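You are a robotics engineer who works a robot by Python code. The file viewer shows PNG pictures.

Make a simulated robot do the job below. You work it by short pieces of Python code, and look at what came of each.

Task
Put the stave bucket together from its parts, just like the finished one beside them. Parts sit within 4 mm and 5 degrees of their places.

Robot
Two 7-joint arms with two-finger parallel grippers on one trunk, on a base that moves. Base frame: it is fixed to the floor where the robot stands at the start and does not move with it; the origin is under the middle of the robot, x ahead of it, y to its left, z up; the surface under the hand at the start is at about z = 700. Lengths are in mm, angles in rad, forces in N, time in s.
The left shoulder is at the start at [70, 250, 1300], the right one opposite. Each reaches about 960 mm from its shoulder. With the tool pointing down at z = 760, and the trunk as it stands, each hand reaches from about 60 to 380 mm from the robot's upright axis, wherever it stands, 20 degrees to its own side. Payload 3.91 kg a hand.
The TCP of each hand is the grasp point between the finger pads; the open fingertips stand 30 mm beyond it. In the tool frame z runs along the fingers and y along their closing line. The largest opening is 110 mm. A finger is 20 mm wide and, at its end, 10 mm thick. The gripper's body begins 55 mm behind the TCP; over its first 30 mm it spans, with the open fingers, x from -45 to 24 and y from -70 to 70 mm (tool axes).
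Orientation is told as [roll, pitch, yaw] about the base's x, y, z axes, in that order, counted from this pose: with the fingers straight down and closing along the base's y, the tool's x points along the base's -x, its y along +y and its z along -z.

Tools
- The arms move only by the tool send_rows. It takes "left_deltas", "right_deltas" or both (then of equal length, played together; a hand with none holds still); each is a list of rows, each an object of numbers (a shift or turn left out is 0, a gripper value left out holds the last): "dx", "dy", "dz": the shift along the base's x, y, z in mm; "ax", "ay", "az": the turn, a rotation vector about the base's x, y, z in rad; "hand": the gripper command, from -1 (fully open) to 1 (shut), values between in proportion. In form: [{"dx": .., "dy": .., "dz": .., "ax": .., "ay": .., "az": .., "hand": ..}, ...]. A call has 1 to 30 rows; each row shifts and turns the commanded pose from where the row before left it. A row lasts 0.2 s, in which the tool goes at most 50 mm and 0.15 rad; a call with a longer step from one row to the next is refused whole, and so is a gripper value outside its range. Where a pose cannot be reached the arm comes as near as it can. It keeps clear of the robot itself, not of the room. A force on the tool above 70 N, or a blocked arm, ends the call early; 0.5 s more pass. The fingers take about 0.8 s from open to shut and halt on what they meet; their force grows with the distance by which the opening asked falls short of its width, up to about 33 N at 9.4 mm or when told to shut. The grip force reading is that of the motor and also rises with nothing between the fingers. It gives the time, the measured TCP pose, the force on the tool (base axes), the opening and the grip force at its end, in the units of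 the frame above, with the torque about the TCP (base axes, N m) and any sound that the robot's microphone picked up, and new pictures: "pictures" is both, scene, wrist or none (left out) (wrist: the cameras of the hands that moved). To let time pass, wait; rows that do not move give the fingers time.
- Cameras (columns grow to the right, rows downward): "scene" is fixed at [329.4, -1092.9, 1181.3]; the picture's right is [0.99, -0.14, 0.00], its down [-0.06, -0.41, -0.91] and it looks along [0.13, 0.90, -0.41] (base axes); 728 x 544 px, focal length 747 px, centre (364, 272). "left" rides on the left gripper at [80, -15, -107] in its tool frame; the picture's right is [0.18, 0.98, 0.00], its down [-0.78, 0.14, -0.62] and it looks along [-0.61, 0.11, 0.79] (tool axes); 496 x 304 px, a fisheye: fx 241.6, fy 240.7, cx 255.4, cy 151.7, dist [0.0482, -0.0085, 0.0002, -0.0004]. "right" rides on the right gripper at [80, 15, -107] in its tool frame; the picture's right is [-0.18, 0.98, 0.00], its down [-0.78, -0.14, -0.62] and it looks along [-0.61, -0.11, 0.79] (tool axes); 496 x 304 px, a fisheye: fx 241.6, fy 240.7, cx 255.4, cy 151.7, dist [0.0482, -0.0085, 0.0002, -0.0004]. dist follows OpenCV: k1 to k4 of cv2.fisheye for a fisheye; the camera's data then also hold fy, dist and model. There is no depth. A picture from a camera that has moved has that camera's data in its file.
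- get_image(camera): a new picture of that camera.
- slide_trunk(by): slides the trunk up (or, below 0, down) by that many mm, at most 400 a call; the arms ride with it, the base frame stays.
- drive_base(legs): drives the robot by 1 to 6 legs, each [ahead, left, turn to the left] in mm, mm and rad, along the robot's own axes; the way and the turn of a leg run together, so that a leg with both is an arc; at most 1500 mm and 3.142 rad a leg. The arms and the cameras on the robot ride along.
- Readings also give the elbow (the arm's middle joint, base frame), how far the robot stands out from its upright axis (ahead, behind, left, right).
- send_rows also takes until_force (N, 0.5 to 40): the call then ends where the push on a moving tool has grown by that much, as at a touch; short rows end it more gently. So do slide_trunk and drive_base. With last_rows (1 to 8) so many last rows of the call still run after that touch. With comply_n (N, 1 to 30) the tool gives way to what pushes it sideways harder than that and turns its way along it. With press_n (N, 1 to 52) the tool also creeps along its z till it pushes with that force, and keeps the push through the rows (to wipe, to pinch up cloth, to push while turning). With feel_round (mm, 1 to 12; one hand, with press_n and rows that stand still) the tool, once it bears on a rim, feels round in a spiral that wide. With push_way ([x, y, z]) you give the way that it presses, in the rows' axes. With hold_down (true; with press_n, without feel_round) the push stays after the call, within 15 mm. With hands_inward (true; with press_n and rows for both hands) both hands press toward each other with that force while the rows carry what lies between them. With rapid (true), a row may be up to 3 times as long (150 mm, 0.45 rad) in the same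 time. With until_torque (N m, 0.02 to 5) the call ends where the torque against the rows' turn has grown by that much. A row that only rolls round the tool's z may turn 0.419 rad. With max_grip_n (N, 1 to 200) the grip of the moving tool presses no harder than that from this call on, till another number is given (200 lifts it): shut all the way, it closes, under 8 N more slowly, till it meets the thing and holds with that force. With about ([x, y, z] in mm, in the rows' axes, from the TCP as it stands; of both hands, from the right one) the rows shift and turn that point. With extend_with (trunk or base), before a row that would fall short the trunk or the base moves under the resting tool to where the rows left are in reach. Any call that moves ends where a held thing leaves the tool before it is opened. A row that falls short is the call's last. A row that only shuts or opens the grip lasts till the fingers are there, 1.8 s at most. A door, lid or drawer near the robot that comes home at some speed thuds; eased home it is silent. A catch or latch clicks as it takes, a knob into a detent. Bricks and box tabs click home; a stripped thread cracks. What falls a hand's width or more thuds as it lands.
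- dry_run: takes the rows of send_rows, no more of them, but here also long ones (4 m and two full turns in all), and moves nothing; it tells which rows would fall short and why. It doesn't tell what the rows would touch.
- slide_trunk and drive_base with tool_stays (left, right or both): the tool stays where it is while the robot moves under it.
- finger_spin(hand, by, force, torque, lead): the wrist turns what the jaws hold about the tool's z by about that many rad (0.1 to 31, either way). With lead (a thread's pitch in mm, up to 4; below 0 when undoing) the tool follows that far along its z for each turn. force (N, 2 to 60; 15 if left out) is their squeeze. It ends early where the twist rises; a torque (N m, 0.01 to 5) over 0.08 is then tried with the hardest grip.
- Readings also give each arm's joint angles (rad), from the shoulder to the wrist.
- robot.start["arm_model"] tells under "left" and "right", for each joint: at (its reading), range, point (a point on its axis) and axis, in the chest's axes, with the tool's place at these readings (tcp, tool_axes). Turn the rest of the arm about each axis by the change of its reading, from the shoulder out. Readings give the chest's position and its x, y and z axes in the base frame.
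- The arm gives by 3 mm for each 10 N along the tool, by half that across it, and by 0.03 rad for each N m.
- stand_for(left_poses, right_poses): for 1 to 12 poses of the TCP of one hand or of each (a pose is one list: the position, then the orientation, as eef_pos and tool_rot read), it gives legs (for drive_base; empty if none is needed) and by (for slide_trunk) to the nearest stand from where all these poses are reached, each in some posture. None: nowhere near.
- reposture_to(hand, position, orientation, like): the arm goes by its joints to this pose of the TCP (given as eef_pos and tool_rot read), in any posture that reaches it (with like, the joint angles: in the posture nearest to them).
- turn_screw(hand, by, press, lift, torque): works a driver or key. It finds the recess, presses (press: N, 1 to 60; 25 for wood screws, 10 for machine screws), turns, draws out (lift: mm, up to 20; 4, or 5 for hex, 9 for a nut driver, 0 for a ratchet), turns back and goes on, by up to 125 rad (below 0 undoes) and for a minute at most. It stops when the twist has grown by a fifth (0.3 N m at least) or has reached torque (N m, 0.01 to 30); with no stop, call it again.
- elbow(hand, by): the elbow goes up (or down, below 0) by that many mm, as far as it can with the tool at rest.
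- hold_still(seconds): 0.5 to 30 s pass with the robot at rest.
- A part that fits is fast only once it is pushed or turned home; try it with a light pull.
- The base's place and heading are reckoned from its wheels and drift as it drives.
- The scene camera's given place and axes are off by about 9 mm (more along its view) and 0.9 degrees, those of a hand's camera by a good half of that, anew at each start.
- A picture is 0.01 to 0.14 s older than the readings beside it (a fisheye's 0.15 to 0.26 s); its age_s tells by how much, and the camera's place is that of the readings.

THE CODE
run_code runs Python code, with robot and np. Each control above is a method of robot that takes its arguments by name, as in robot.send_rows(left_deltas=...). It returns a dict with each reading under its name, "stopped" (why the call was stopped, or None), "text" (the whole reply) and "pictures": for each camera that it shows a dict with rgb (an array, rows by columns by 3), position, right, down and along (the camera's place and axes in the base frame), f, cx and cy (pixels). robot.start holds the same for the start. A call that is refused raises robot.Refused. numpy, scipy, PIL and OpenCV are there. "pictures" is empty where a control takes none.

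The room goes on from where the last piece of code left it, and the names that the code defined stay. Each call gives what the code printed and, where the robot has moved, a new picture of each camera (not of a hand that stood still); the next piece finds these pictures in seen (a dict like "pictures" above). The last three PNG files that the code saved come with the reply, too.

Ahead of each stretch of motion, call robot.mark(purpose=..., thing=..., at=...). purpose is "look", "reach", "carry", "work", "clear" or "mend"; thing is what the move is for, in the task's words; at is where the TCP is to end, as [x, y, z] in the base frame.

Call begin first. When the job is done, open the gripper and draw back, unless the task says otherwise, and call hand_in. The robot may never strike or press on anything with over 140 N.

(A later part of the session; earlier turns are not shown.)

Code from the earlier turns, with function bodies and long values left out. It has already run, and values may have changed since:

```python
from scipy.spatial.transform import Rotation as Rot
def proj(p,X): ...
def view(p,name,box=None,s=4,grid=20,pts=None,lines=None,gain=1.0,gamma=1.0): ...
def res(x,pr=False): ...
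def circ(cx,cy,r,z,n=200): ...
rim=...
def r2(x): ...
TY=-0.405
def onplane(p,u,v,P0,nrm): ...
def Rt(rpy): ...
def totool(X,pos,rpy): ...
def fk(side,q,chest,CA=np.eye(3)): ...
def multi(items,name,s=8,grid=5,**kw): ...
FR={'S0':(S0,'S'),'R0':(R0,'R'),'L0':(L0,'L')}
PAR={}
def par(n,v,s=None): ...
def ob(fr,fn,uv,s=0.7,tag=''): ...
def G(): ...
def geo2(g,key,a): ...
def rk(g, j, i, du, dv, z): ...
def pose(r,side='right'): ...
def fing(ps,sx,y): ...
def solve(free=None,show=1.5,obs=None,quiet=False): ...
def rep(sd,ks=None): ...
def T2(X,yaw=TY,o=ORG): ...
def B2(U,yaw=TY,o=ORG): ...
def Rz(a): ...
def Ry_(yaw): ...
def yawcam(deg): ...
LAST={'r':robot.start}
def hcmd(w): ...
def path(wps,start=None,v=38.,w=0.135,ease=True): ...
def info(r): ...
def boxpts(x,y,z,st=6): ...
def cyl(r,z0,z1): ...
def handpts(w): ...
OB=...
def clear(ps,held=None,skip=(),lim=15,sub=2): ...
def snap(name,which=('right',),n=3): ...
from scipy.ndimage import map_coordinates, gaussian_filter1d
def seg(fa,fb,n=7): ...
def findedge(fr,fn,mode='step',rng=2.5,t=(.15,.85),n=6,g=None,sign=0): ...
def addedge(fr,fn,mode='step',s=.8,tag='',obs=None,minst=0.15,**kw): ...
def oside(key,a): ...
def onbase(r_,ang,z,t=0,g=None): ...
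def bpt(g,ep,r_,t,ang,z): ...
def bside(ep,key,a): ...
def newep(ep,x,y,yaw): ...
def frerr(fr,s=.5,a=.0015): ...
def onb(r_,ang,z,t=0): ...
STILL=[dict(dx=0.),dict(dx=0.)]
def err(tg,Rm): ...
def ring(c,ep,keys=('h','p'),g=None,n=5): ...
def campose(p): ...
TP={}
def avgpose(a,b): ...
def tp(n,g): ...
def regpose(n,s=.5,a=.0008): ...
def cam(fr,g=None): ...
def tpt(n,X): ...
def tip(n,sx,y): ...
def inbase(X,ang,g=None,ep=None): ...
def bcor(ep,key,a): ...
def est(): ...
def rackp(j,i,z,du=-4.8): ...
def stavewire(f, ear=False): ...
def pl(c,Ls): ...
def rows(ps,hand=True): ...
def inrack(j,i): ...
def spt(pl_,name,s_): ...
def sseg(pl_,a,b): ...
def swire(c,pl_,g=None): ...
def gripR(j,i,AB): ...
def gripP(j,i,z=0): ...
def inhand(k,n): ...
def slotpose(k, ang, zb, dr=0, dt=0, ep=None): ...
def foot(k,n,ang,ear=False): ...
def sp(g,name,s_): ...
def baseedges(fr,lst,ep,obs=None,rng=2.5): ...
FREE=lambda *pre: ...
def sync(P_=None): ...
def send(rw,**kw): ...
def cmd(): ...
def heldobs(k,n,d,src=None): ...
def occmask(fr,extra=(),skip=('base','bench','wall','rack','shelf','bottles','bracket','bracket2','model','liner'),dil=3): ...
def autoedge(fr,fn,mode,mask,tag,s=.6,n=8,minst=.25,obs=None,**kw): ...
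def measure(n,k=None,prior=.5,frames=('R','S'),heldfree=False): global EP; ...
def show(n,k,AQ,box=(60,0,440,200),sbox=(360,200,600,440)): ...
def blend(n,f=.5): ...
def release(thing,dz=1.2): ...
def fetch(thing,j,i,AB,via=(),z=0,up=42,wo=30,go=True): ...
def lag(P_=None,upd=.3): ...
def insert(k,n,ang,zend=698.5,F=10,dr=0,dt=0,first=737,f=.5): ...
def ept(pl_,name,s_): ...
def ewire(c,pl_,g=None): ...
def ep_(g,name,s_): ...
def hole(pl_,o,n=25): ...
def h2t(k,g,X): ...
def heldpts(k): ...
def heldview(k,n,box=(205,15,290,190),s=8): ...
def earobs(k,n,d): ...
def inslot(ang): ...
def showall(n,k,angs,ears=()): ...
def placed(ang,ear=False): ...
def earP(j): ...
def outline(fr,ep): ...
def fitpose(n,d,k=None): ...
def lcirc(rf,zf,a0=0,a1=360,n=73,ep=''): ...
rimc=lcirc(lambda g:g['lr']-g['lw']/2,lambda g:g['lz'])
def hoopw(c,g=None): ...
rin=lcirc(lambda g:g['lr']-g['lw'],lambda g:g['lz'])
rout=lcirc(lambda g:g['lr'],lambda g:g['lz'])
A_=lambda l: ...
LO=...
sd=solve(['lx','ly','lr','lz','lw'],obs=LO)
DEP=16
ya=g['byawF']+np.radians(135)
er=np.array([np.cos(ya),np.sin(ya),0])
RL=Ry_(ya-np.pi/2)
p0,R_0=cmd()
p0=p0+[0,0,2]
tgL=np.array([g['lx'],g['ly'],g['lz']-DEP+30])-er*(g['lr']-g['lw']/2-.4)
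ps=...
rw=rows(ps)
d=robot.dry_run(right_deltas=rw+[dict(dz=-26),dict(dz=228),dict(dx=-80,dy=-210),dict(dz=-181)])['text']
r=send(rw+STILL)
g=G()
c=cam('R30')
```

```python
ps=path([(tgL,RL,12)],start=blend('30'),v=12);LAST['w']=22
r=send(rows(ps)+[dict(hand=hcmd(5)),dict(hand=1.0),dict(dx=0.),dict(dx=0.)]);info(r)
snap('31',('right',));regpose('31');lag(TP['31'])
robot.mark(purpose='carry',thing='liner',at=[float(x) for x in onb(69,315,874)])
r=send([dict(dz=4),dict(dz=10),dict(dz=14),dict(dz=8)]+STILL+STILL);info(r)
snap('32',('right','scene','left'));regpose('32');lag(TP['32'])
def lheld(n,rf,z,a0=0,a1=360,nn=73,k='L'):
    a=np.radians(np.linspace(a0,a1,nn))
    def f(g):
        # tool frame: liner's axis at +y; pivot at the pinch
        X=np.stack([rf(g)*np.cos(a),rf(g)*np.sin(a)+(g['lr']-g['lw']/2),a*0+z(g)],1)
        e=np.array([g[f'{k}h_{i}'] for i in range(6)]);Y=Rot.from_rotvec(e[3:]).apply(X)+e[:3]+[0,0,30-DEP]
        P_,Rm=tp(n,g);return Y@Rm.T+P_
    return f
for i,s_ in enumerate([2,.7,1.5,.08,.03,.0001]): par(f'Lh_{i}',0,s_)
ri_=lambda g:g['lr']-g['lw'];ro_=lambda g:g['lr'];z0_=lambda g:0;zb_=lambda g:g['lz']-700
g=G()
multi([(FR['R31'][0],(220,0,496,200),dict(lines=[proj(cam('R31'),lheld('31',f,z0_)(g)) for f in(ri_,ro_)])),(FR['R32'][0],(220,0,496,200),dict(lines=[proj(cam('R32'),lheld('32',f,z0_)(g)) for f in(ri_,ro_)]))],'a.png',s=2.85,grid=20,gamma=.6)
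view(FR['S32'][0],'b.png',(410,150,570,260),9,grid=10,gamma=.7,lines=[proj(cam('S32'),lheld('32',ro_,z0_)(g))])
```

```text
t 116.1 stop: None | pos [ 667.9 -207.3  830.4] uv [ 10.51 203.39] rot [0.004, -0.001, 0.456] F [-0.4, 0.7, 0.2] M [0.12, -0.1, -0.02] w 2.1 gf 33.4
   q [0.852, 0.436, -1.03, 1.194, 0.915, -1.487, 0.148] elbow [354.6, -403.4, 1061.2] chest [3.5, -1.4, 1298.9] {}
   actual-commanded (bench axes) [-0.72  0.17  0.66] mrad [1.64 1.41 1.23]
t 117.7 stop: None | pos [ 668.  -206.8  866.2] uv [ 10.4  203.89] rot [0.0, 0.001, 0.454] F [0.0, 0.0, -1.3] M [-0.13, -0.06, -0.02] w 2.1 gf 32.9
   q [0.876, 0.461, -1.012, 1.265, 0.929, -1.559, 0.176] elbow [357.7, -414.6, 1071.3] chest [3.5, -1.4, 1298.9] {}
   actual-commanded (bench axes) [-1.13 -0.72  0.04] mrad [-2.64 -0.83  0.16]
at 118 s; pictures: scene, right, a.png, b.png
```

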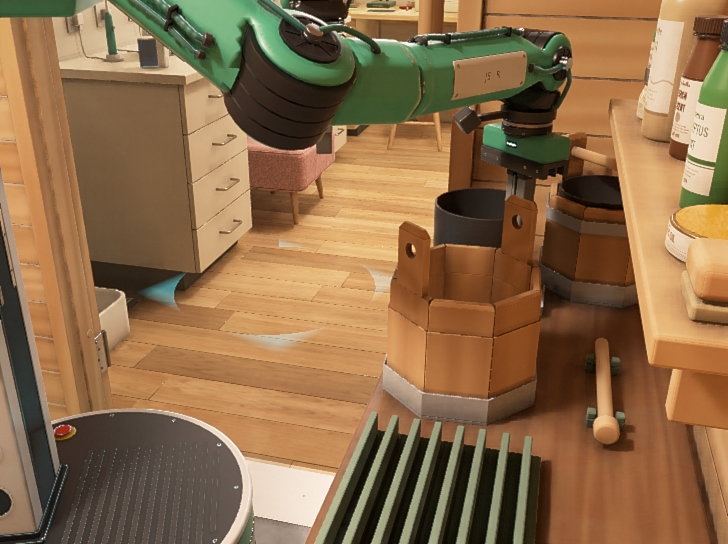

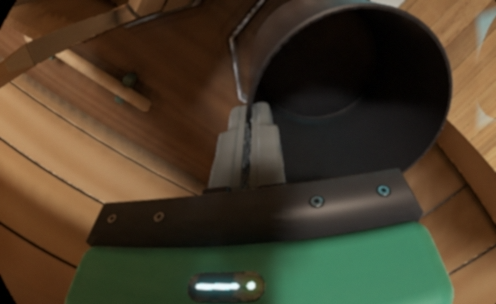

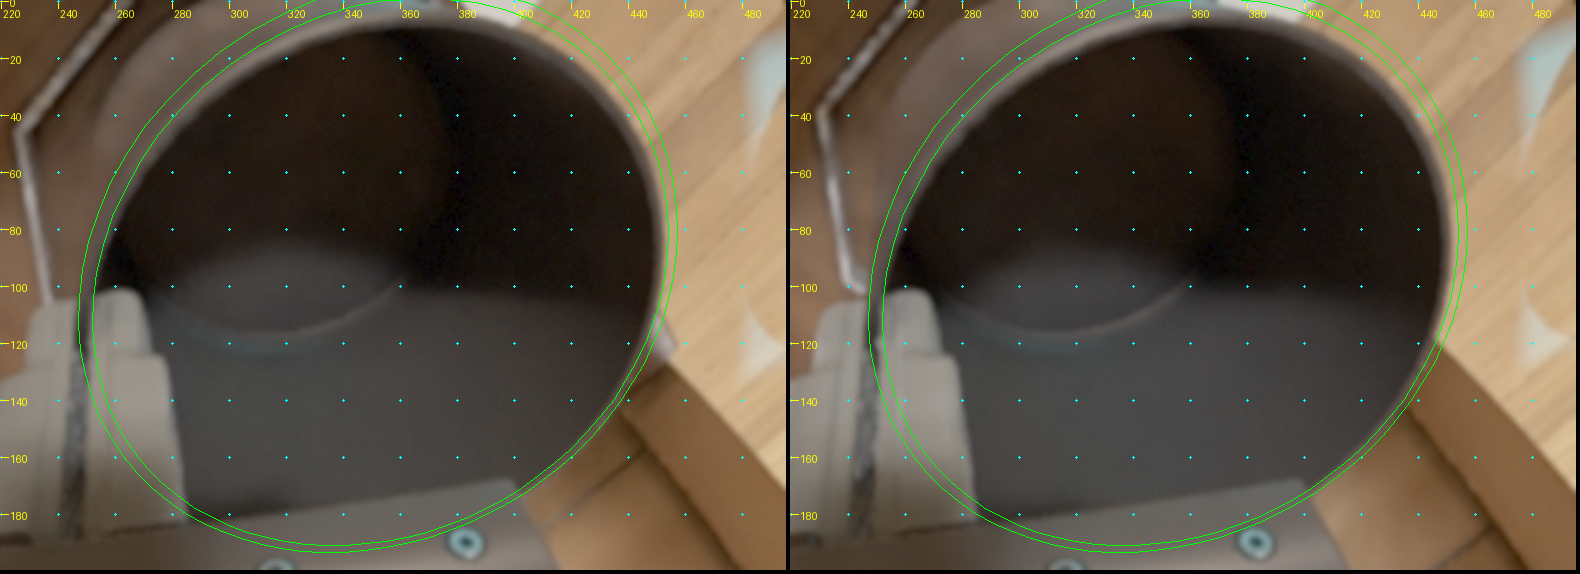

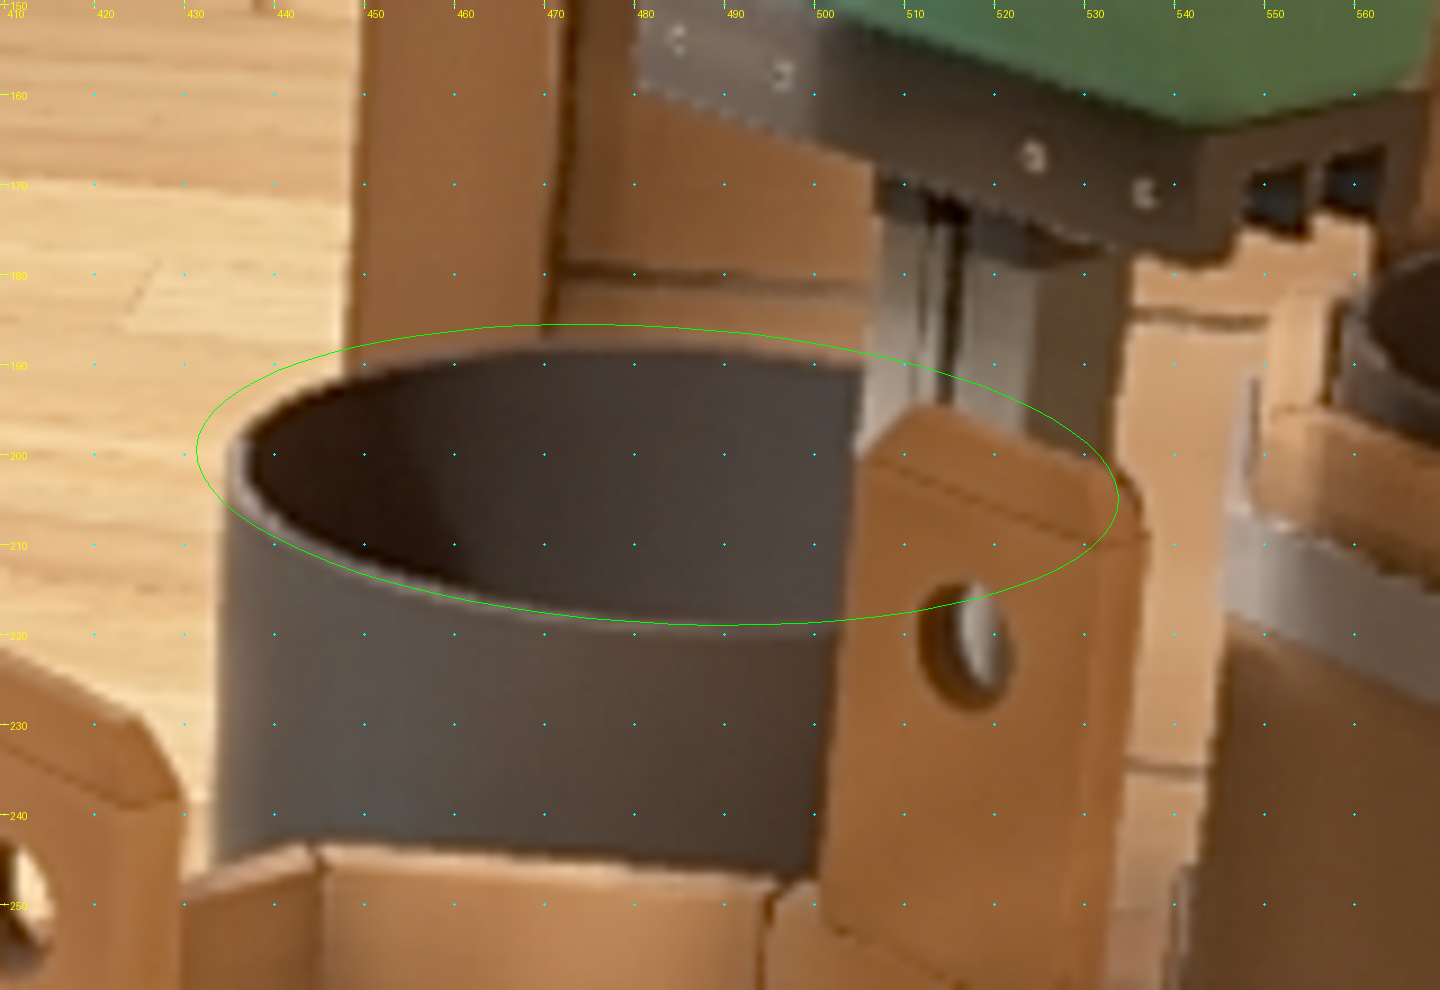

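```python
def curveedge(fr,fn,mode='step',rng=4,g=None,sign=0,idx=None,mask=None):
    g=g or G();c=cam(fr,g);q=proj(c,fn(g));img=FR[fr][0]['rgb'].astype(float);out=[]
    for i in (idx if idx is not None else range(1,len(q)-1)):
        d=q[i+1]-q[i-1];d/=np.linalg.norm(d);nr=np.array([-d[1],d[0]])
        if not(3<q[i,0]<img.shape[1]-4 and 3<q[i,1]<img.shape[0]-4): continue
        if mask is not None and mask[int(q[i,1]),int(q[i,0])]: continue
        s_=np.arange(-rng-3,rng+3.01,.1);Pn=q[i]+np.array([-1,0,1])[:,None,None]*d+s_[None,:,None]*nr
        pr=np.stack([map_coordinates(img[...,k],[Pn[...,1],Pn[...,0]],order=1,mode='nearest').mean(0) for k in range(3)],1)
        lum=np.sqrt(pr.sum(1)+10)
        v=gaussian_filter1d(lum,6,order=1);v=np.abs(v) if sign==0 else sign*v
        j=np.argmax(np.where(np.abs(s_)<=rng,v,-1e9))
        if abs(s_[j])<rng-.15: out.append(q[i]+s_[j]*nr)
    return np.array(out)
view(FR['R32'][0],'a.png',(235,0,465,190),6.8,grid=10,gamma=.55)
view(FR['L32'][0],'b.png',(130,90,270,190),8,grid=10,gamma=.6,lines=[proj(cam('L32'),lheld('32',ro_,zb_)(g))])
```

```text
at 118 s; pictures: a.png, b.png
```

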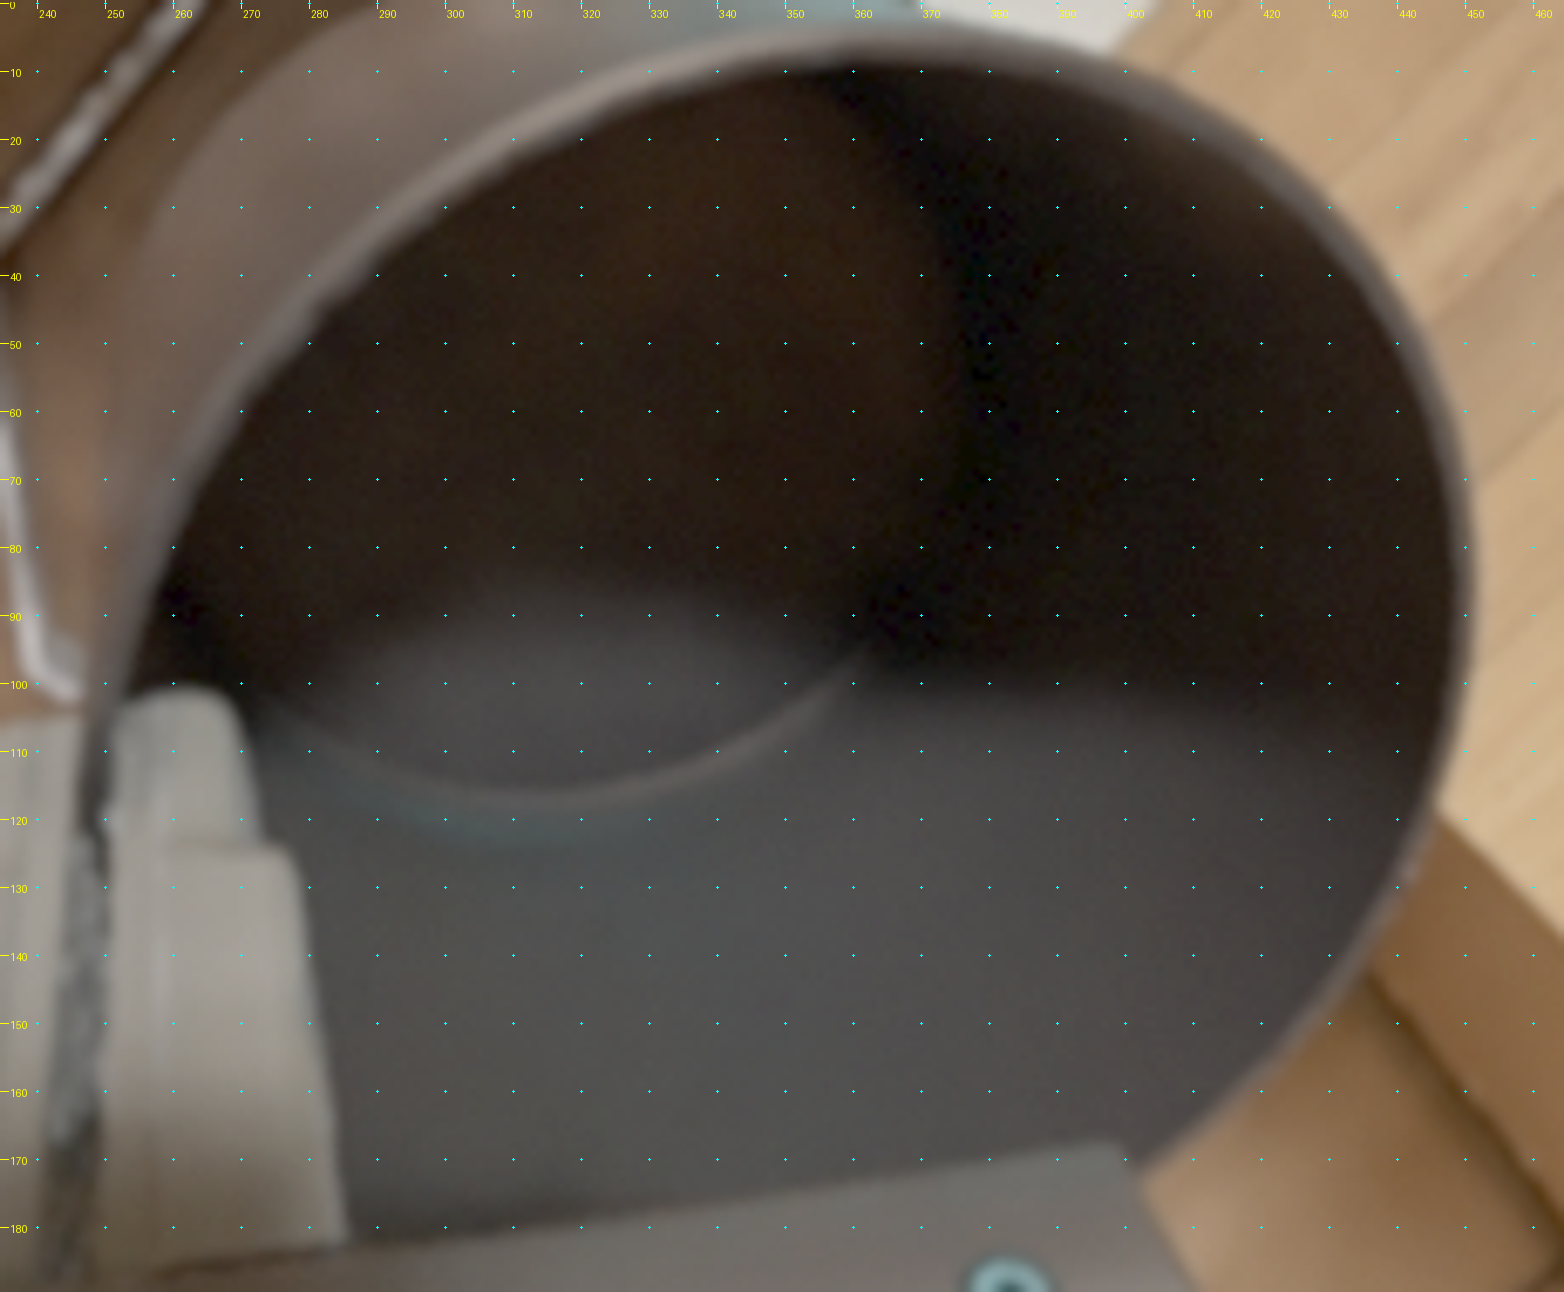

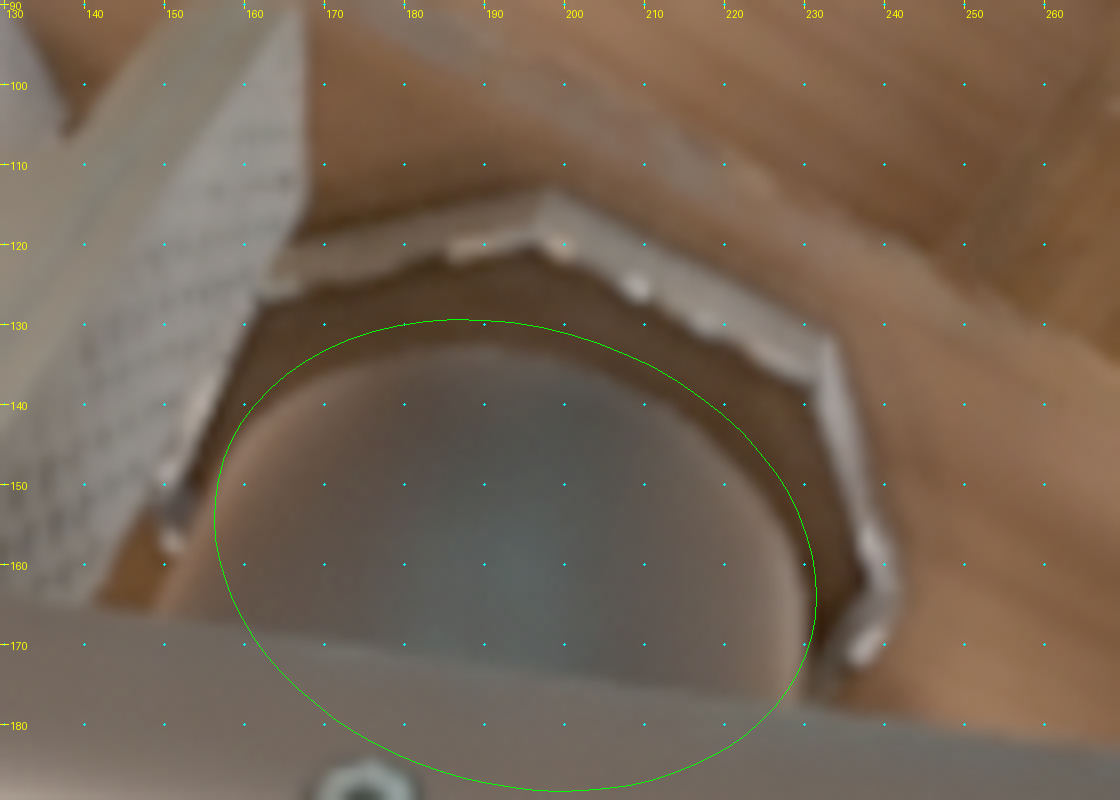

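```python
import inspect
print(cmd())
print(OB.keys())
```

```text
(array([ 668.41, -207.88,  866.37]), array([[-0.9 , -0.44, -0.  ],
       [-0.44,  0.9 ,  0.  ],
       [-0.  ,  0.  , -1.  ]]))
dict_keys(['shelf', 'bottles', 'bench', 'wall', 'bracket', 'bracket2', 'model', 'liner', 'rack', 'base', 's0', 's270', 's90', 's180', 's45', 's45ear', 's225', 's225ear', 's315', 'lefthand', 's135'])
at 118 s; pictures: none, as the robot has not moved
```

```python
g=G()
print({k:round(g[k],3) for k in g if k.startswith('l') and len(k)<=3 or k.startswith('Lh')})
print({k:PAR[k] for k in PAR if k.startswith('Lh') or k in('lr','lw','lh','lz')})
for f in (ri_,ro_,z0_,zb_):
    print(f(g))
def lwire(n,g=None):
    g=g or G()
    return [lheld(n,ri_,z0_)(g),lheld(n,ro_,z0_)(g),lheld(n,ro_,zb_)(g)]
view(FR['R32'][0],'a.png',None,3,20,lines=[proj(cam('R32'),w) for w in lwire('32')])
view(FR['S32'][0],'b.png',(400,130,580,330),5,20,lines=[proj(cam('S32'),w) for w in lwire('32')])
view(FR['L32'][0],'c.png',(100,40,300,200),5,20,lines=[proj(cam('L32'),w) for w in lwire('32')])
```

```text
{'lx': 639.289, 'ly': -145.724, 'lr': 70.642, 'lz': 815.793, 'lw': 2.825, 'lrb': 66.0, 'Lh_0': 0.0, 'Lh_1': 0.0, 'Lh_2': 0.0, 'Lh_3': 0.0, 'Lh_4': 0.0, 'Lh_5': 0.0}
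{'lr': [70.64152988169691, 69.5, None], 'lz': [815.7931370205683, 813.0, None], 'lw': [2.825365028008773, 2.0, 1], 'Lh_0': [0.0, 0.0, 2], 'Lh_1': [0.0, 0.0, 0.7], 'Lh_2': [0.0, 0.0, 1.5], 'Lh_3': [0.0, 0.0, 0.08], 'Lh_4': [0.0, 0.0, 0.03], 'Lh_5': [0.0, 0.0, 0.0001]}
67.81616485368814
70.64152988169691
0
115.79313702056834
at 118 s; pictures: a.png, b.png, c.png
```

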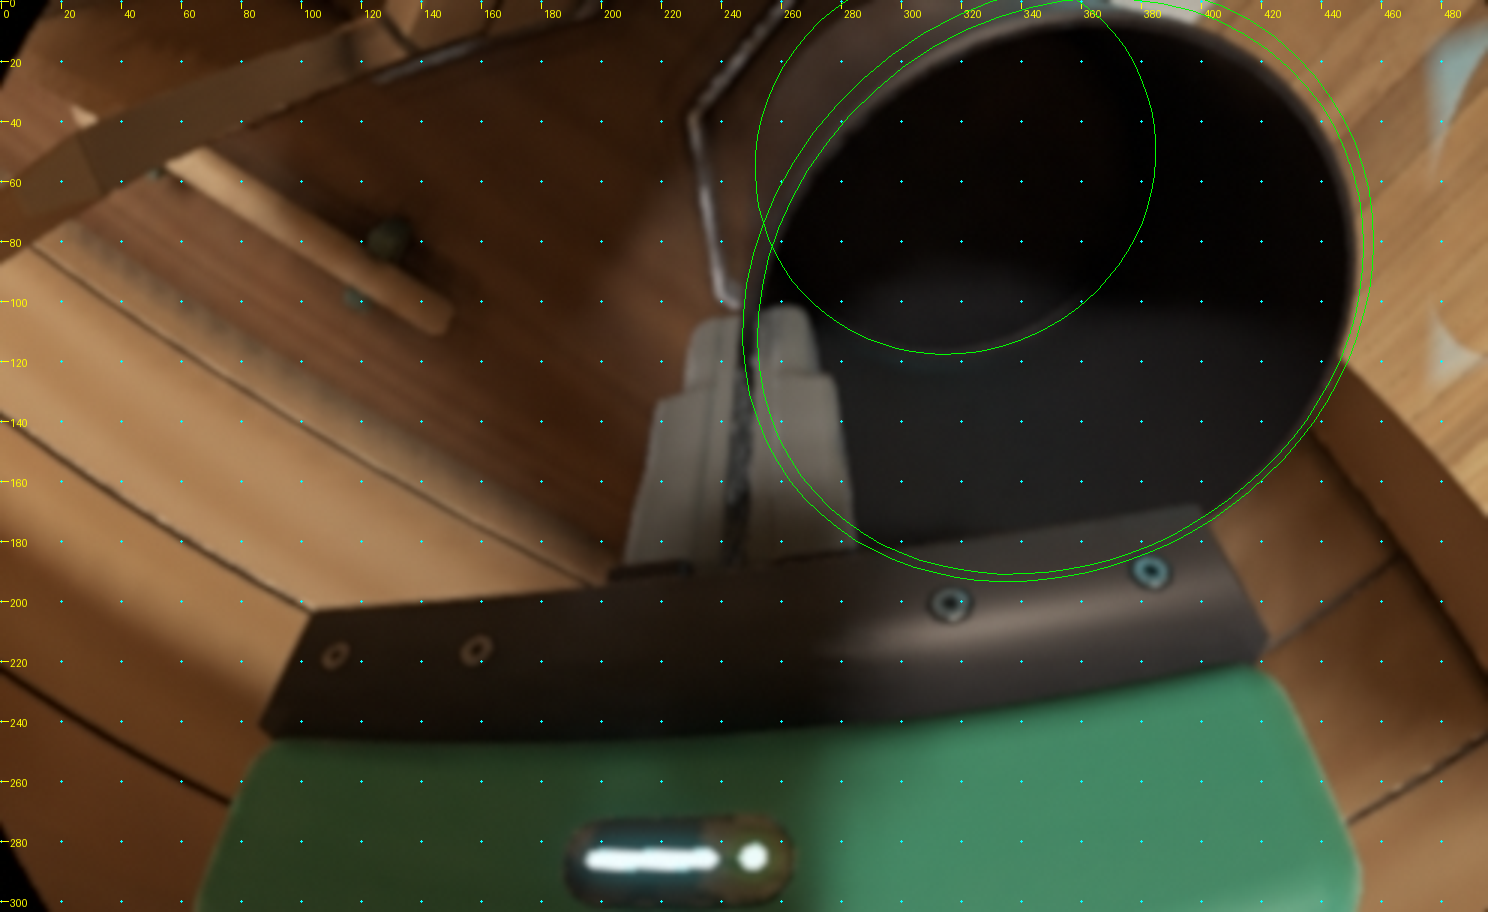

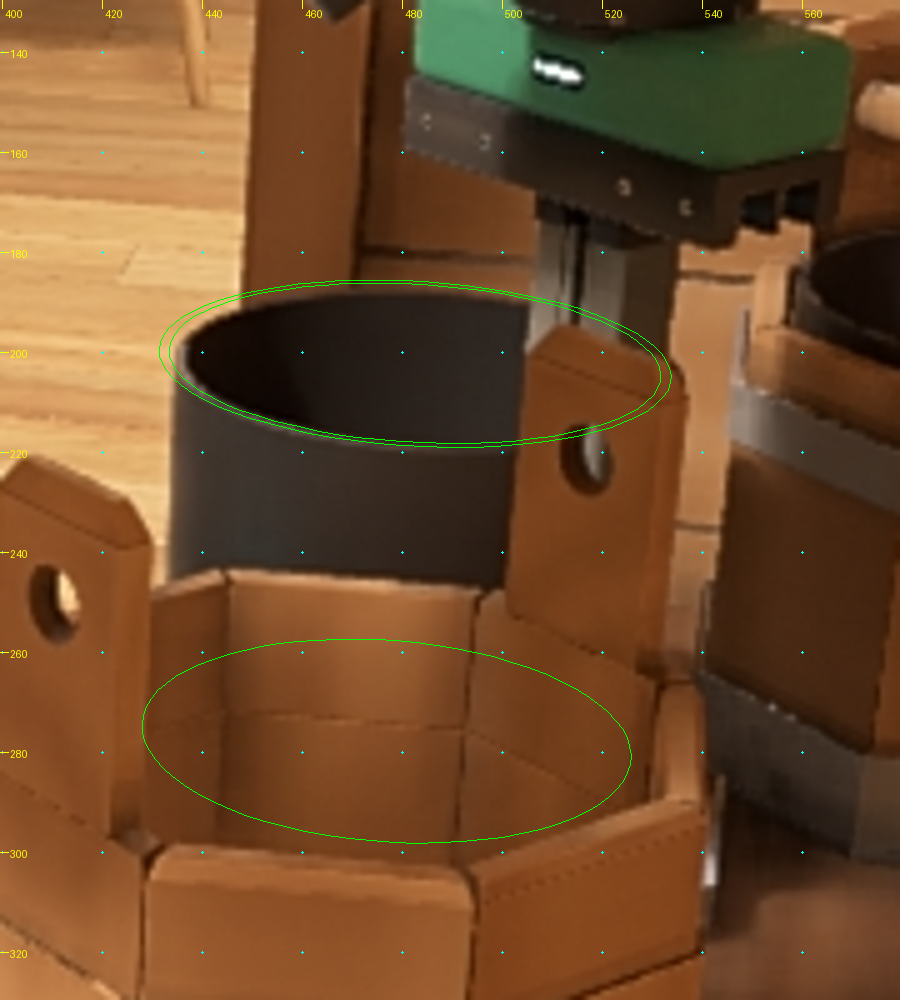

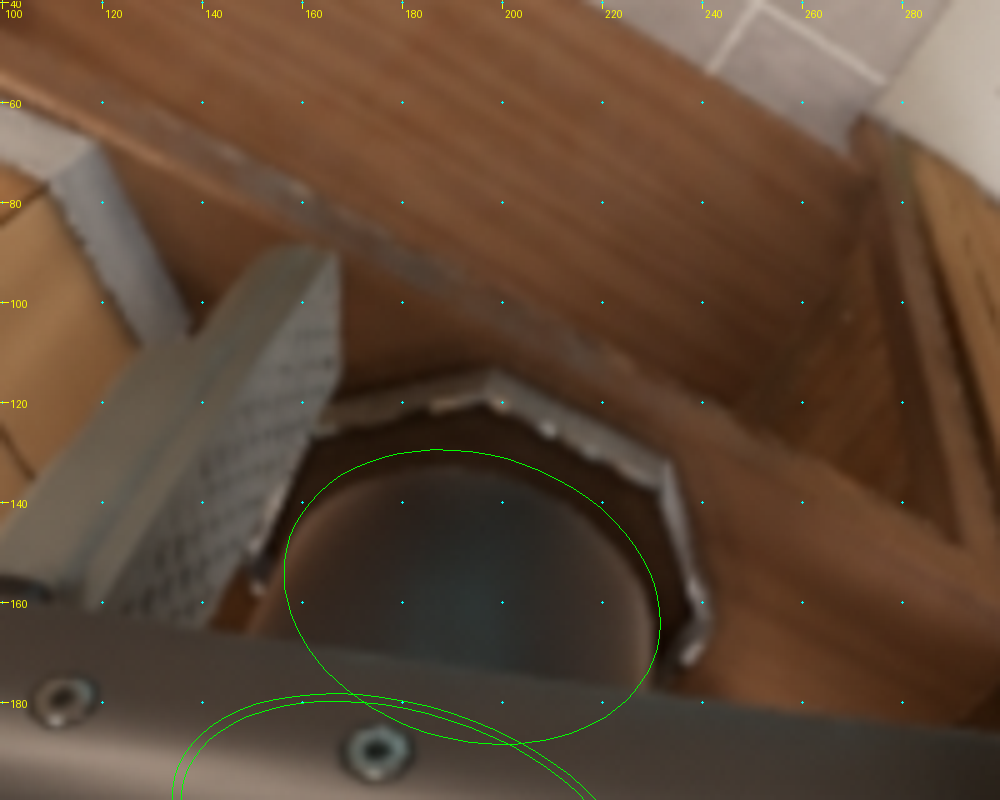

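```python
view(FR['R32'][0],'a.png',(220,0,470,200),6,20,gamma=.55)
view(FR['L32'][0],'c.png',(130,100,260,190),9,10,gamma=.7)
view(FR['S32'][0],'b.png',(420,170,550,260),10,10,gamma=.7)
```

```text
at 118 s; pictures: a.png, c.png, b.png
```

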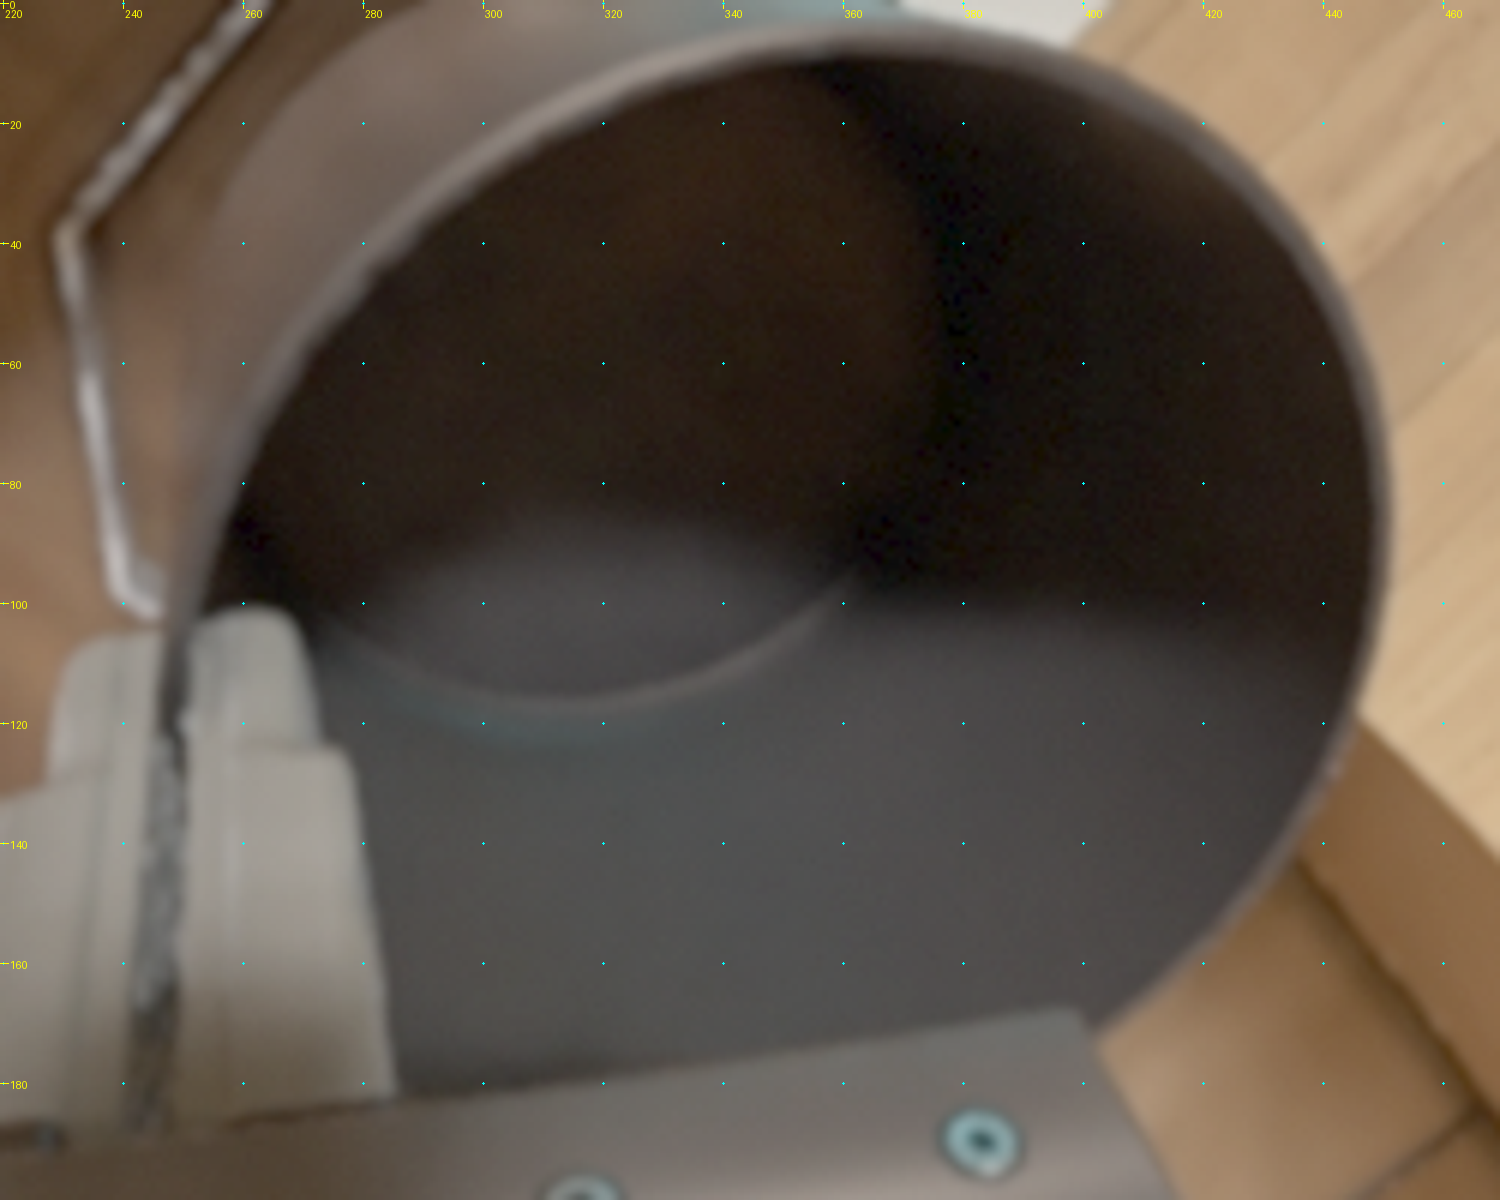

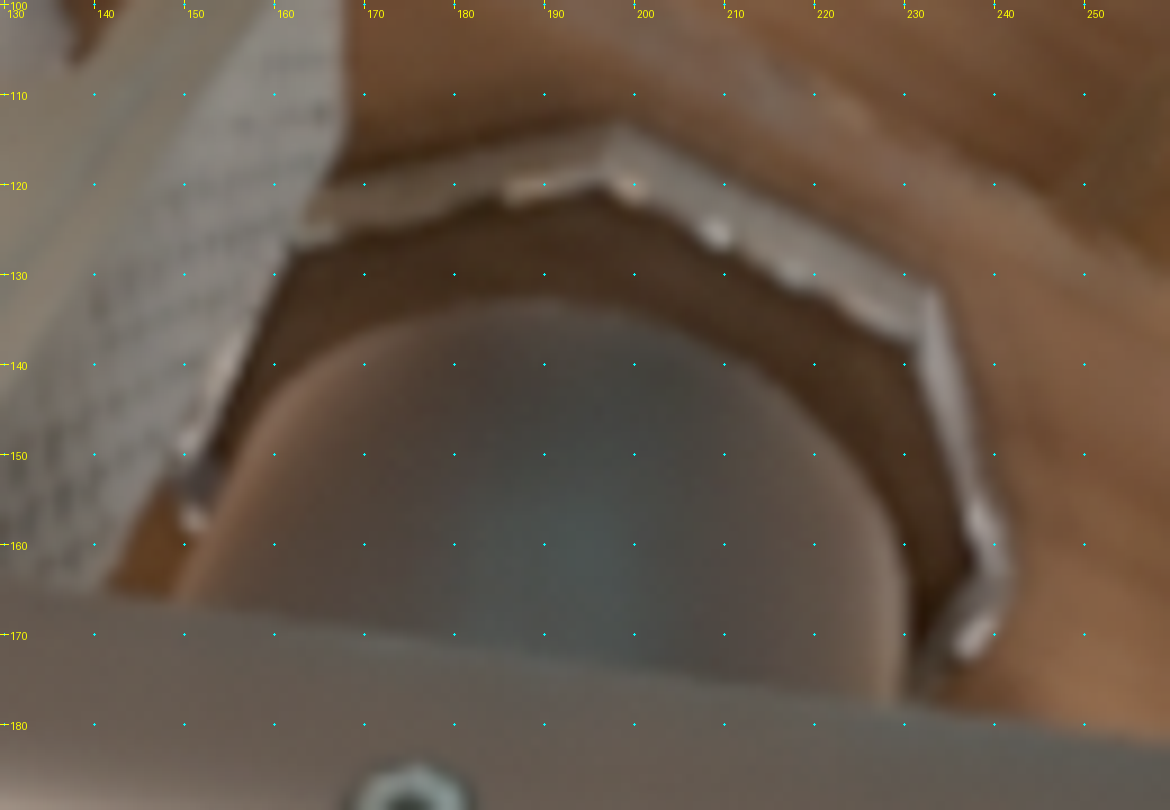

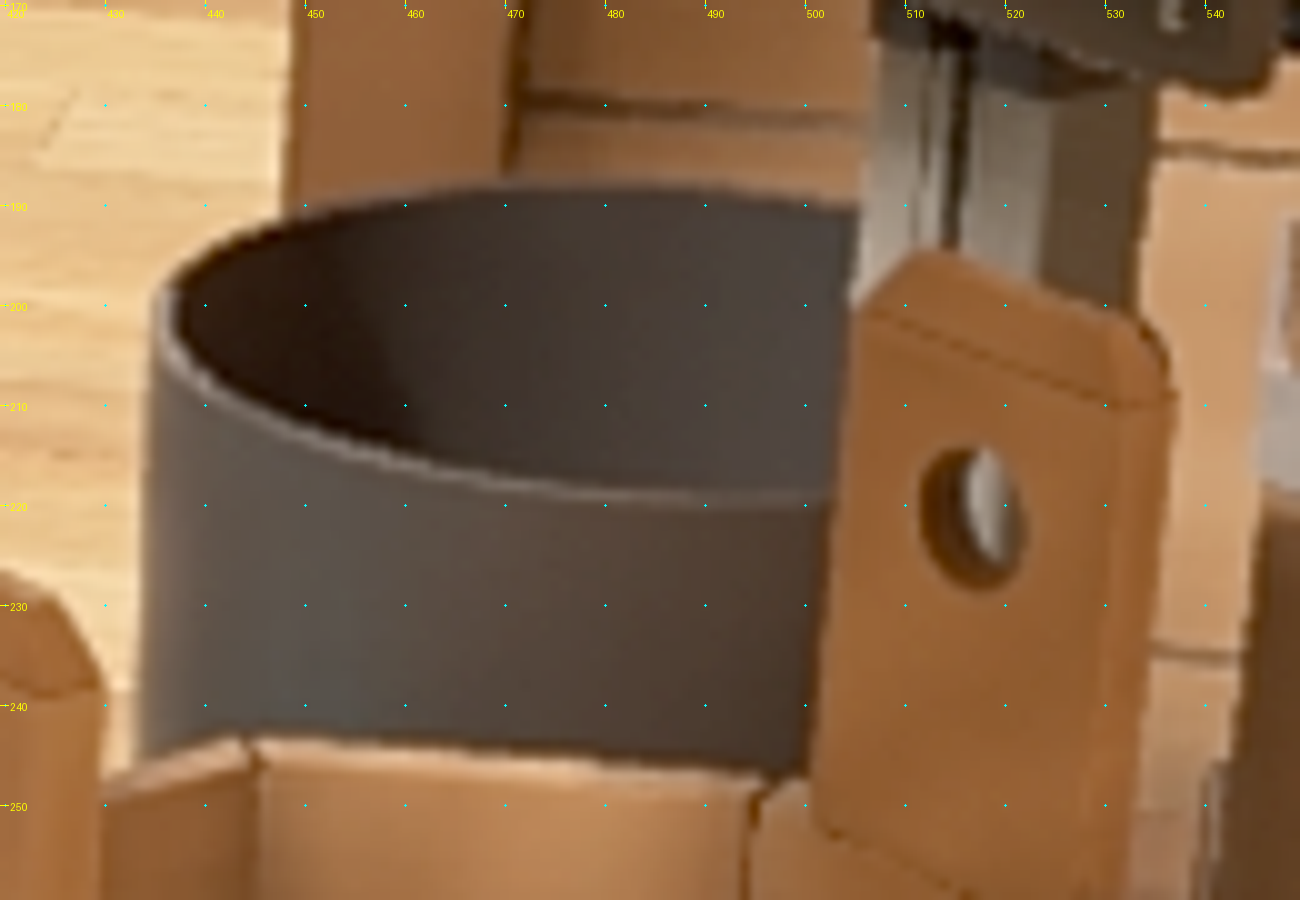

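```python
def px(pts,box,s): return np.array(pts,float)/s+np.array(box[:2])-.5
Rin=px([(250,460),(310,345),(400,245),(500,165),(600,110),(700,75),(800,58),(900,55),(1000,68),(1100,102),(1200,160),(1300,265),(1355,380),(1375,510),(1360,650)],(220,0),6)
Rout=px([(1080,48),(1200,120),(1300,220),(1370,370),(1393,510),(1360,712),(1295,860),(1200,965),(1100,1035)],(220,0),6)
Lb=px([(270,400),(340,345),(430,310),(540,297),(650,315),(750,365),(840,450),(895,540),(910,620)],(130,100),9)
Smid=px([(163,305),(200,375),(300,433),(400,462),(500,483),(600,494),(700,498),(800,497),(500,185),(600,182),(700,186),(800,197),(400,195),(300,215),(220,248)],(420,170),10)
par('lr2',70,None);par('lh2',115,3);par('lw2',2.5,.5)
def lh(n,r,z,nn=181,a0=0,a1=360):
    a=np.radians(np.linspace(a0,a1,nn))
    def f(g):
        X=np.stack([r(g)*np.cos(a),r(g)*np.sin(a)+(g['lr2']-g['lw2']/2),a*0+z(g)],1)
        e=np.array([g[f'Lh_{i}'] for i in range(6)]);Y=Rot.from_rotvec(e[3:]).apply(X)+e[:3]+[0,0,30-DEP]
        P_,Rm=tp(n,g);return Y@Rm.T+P_
    return f
r_i=lambda g:g['lr2']-g['lw2'];r_o=lambda g:g['lr2'];r_m=lambda g:g['lr2']-g['lw2']/2;r_b=lambda g:g['lr2']-1.5
z_0=lambda g:0.;z_b=lambda g:g['lh2']-1.5
def lsil(n,fr,side):
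    def f(g):
        c=cam(fr,g)['position'];A=lh(n,r_o,z_0,361)(g);B=lh(n,r_o,z_b,361)(g)
        ctr=A[:-1].mean(0);ax=B[:-1].mean(0)-ctr;ax/=np.linalg.norm(ax)
        d=c-ctr;d-=ax*(d@ax);D=np.linalg.norm(d);d/=D;e=np.cross(ax,d);ca=g['lr2']/D
        p=ctr+g['lr2']*(ca*d+side*np.sqrt(1-ca*ca)*e)
        return p+np.linspace(0,g['lh2'],12)[:,None]*ax
    return f
g=G()
for s_ in (1,-1): print(s_,proj(cam('S32'),lsil('32','S32',s_)(g))[[0,-1]],proj(cam('L32'),lsil('32','L32',s_)(g))[[0,-1]])
```

```text
1 [[432.   199.44]
 [428.57 273.93]] [[225.33 217.7 ]
 [230.8  166.62]]
-1 [[533.52 205.54]
 [525.52 281.2 ]] [[135.59 192.52]
 [158.62 144.73]]
at 118 s; pictures: none, as the robot has not moved
```

```python
O=[]
O.append(('R32',lh('32',r_i,z_0),Rin,.7,'in'))
O.append(('R32',lh('32',r_o,z_0),Rout,.7,'out'))
O.append(('L32',lh('32',r_b,z_b),Lb,.7,'Lb'))
O.append(('S32',lh('32',r_m,z_0),Smid,.4,'Smid'))
O.append(('S32',lsil('32','S32',1),px([(152,330),(145,500),(137,740)],(420,170),10),.4,'Ssil'))
O.append(('L32',lsil('32','L32',-1),px([(175,600),(215,510)],(130,100),9),.7,'Lsil'))
O.append(('R32',lh('32',r_b,z_b),px([(400,0),(300,85),(230,175)],(220,0),6),1.2,'Rb'))
PAR['Lh_0'][2]=4;PAR['Lh_2'][2]=2.5
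sd=solve(['lr2','lh2','lw2']+[f'Lh_{i}' for i in range(5)]+[f'T32_{i}' for i in range(6)],obs=O,show=.8)
g=G();print({k:(round(g[k],3),round(sd[k],3)) for k in sd})
def lwire(n,g=None):
    g=g or G()
    return [lh(n,r_i,z_0)(g),lh(n,r_o,z_0)(g),lh(n,r_b,z_b)(g)]
view(FR['R32'][0],'a.png',(220,0,470,200),5,20,gamma=.55,lines=[proj(cam('R32'),w) for w in lwire('32')])
view(FR['L32'][0],'c.png',(130,100,260,190),7,10,gamma=.7,lines=[proj(cam('L32'),w) for w in lwire('32')])
view(FR['S32'][0],'b.png',(420,170,550,260),8,10,gamma=.7,lines=[proj(cam('S32'),w) for w in lwire('32')])
W=lwire('32');print(W[1][:-1].mean(0),W[2][:-1].mean(0),tp('32',g))
```

```text
off R32 in (np.float64(-0.02), np.float64(0.51))
  off R32 out (np.float64(0.23), np.float64(0.83))
  off L32 Lb (np.float64(0.1), np.float64(0.5))
  off R32 Rb (np.float64(0.96), np.float64(0.78))
{'T32_0': (0.147, np.float64(0.31)), 'T32_1': (-0.28, np.float64(0.414)), 'T32_2': (-0.531, np.float64(0.522)), 'T32_3': (-0.0, np.float64(0.001)), 'T32_4': (-0.0, np.float64(0.001)), 'T32_5': (-0.0, np.float64(0.001)), 'Lh_0': (-5.132, np.float64(0.682)), 'Lh_1': (-2.349, np.float64(0.513)), 'Lh_2': (0.883, np.float64(0.643)), 'Lh_3': (0.013, np.float64(0.005)), 'Lh_4': (0.003, np.float64(0.004)), 'lr2': (71.17, np.float64(0.565)), 'lh2': (115.359, np.float64(1.126)), 'lw2': (3.042, np.float64(0.246))}
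[ 642.68 -145.62  850.01] [ 642.9  -147.28  736.16] (array([ 667.63, -208.32,  865.87]), array([[-0.9 , -0.44, -0.  ],
       [-0.44,  0.9 , -0.  ],
       [ 0.  , -0.  , -1.  ]]))
at 118 s; pictures: a.png, c.png, b.png
```

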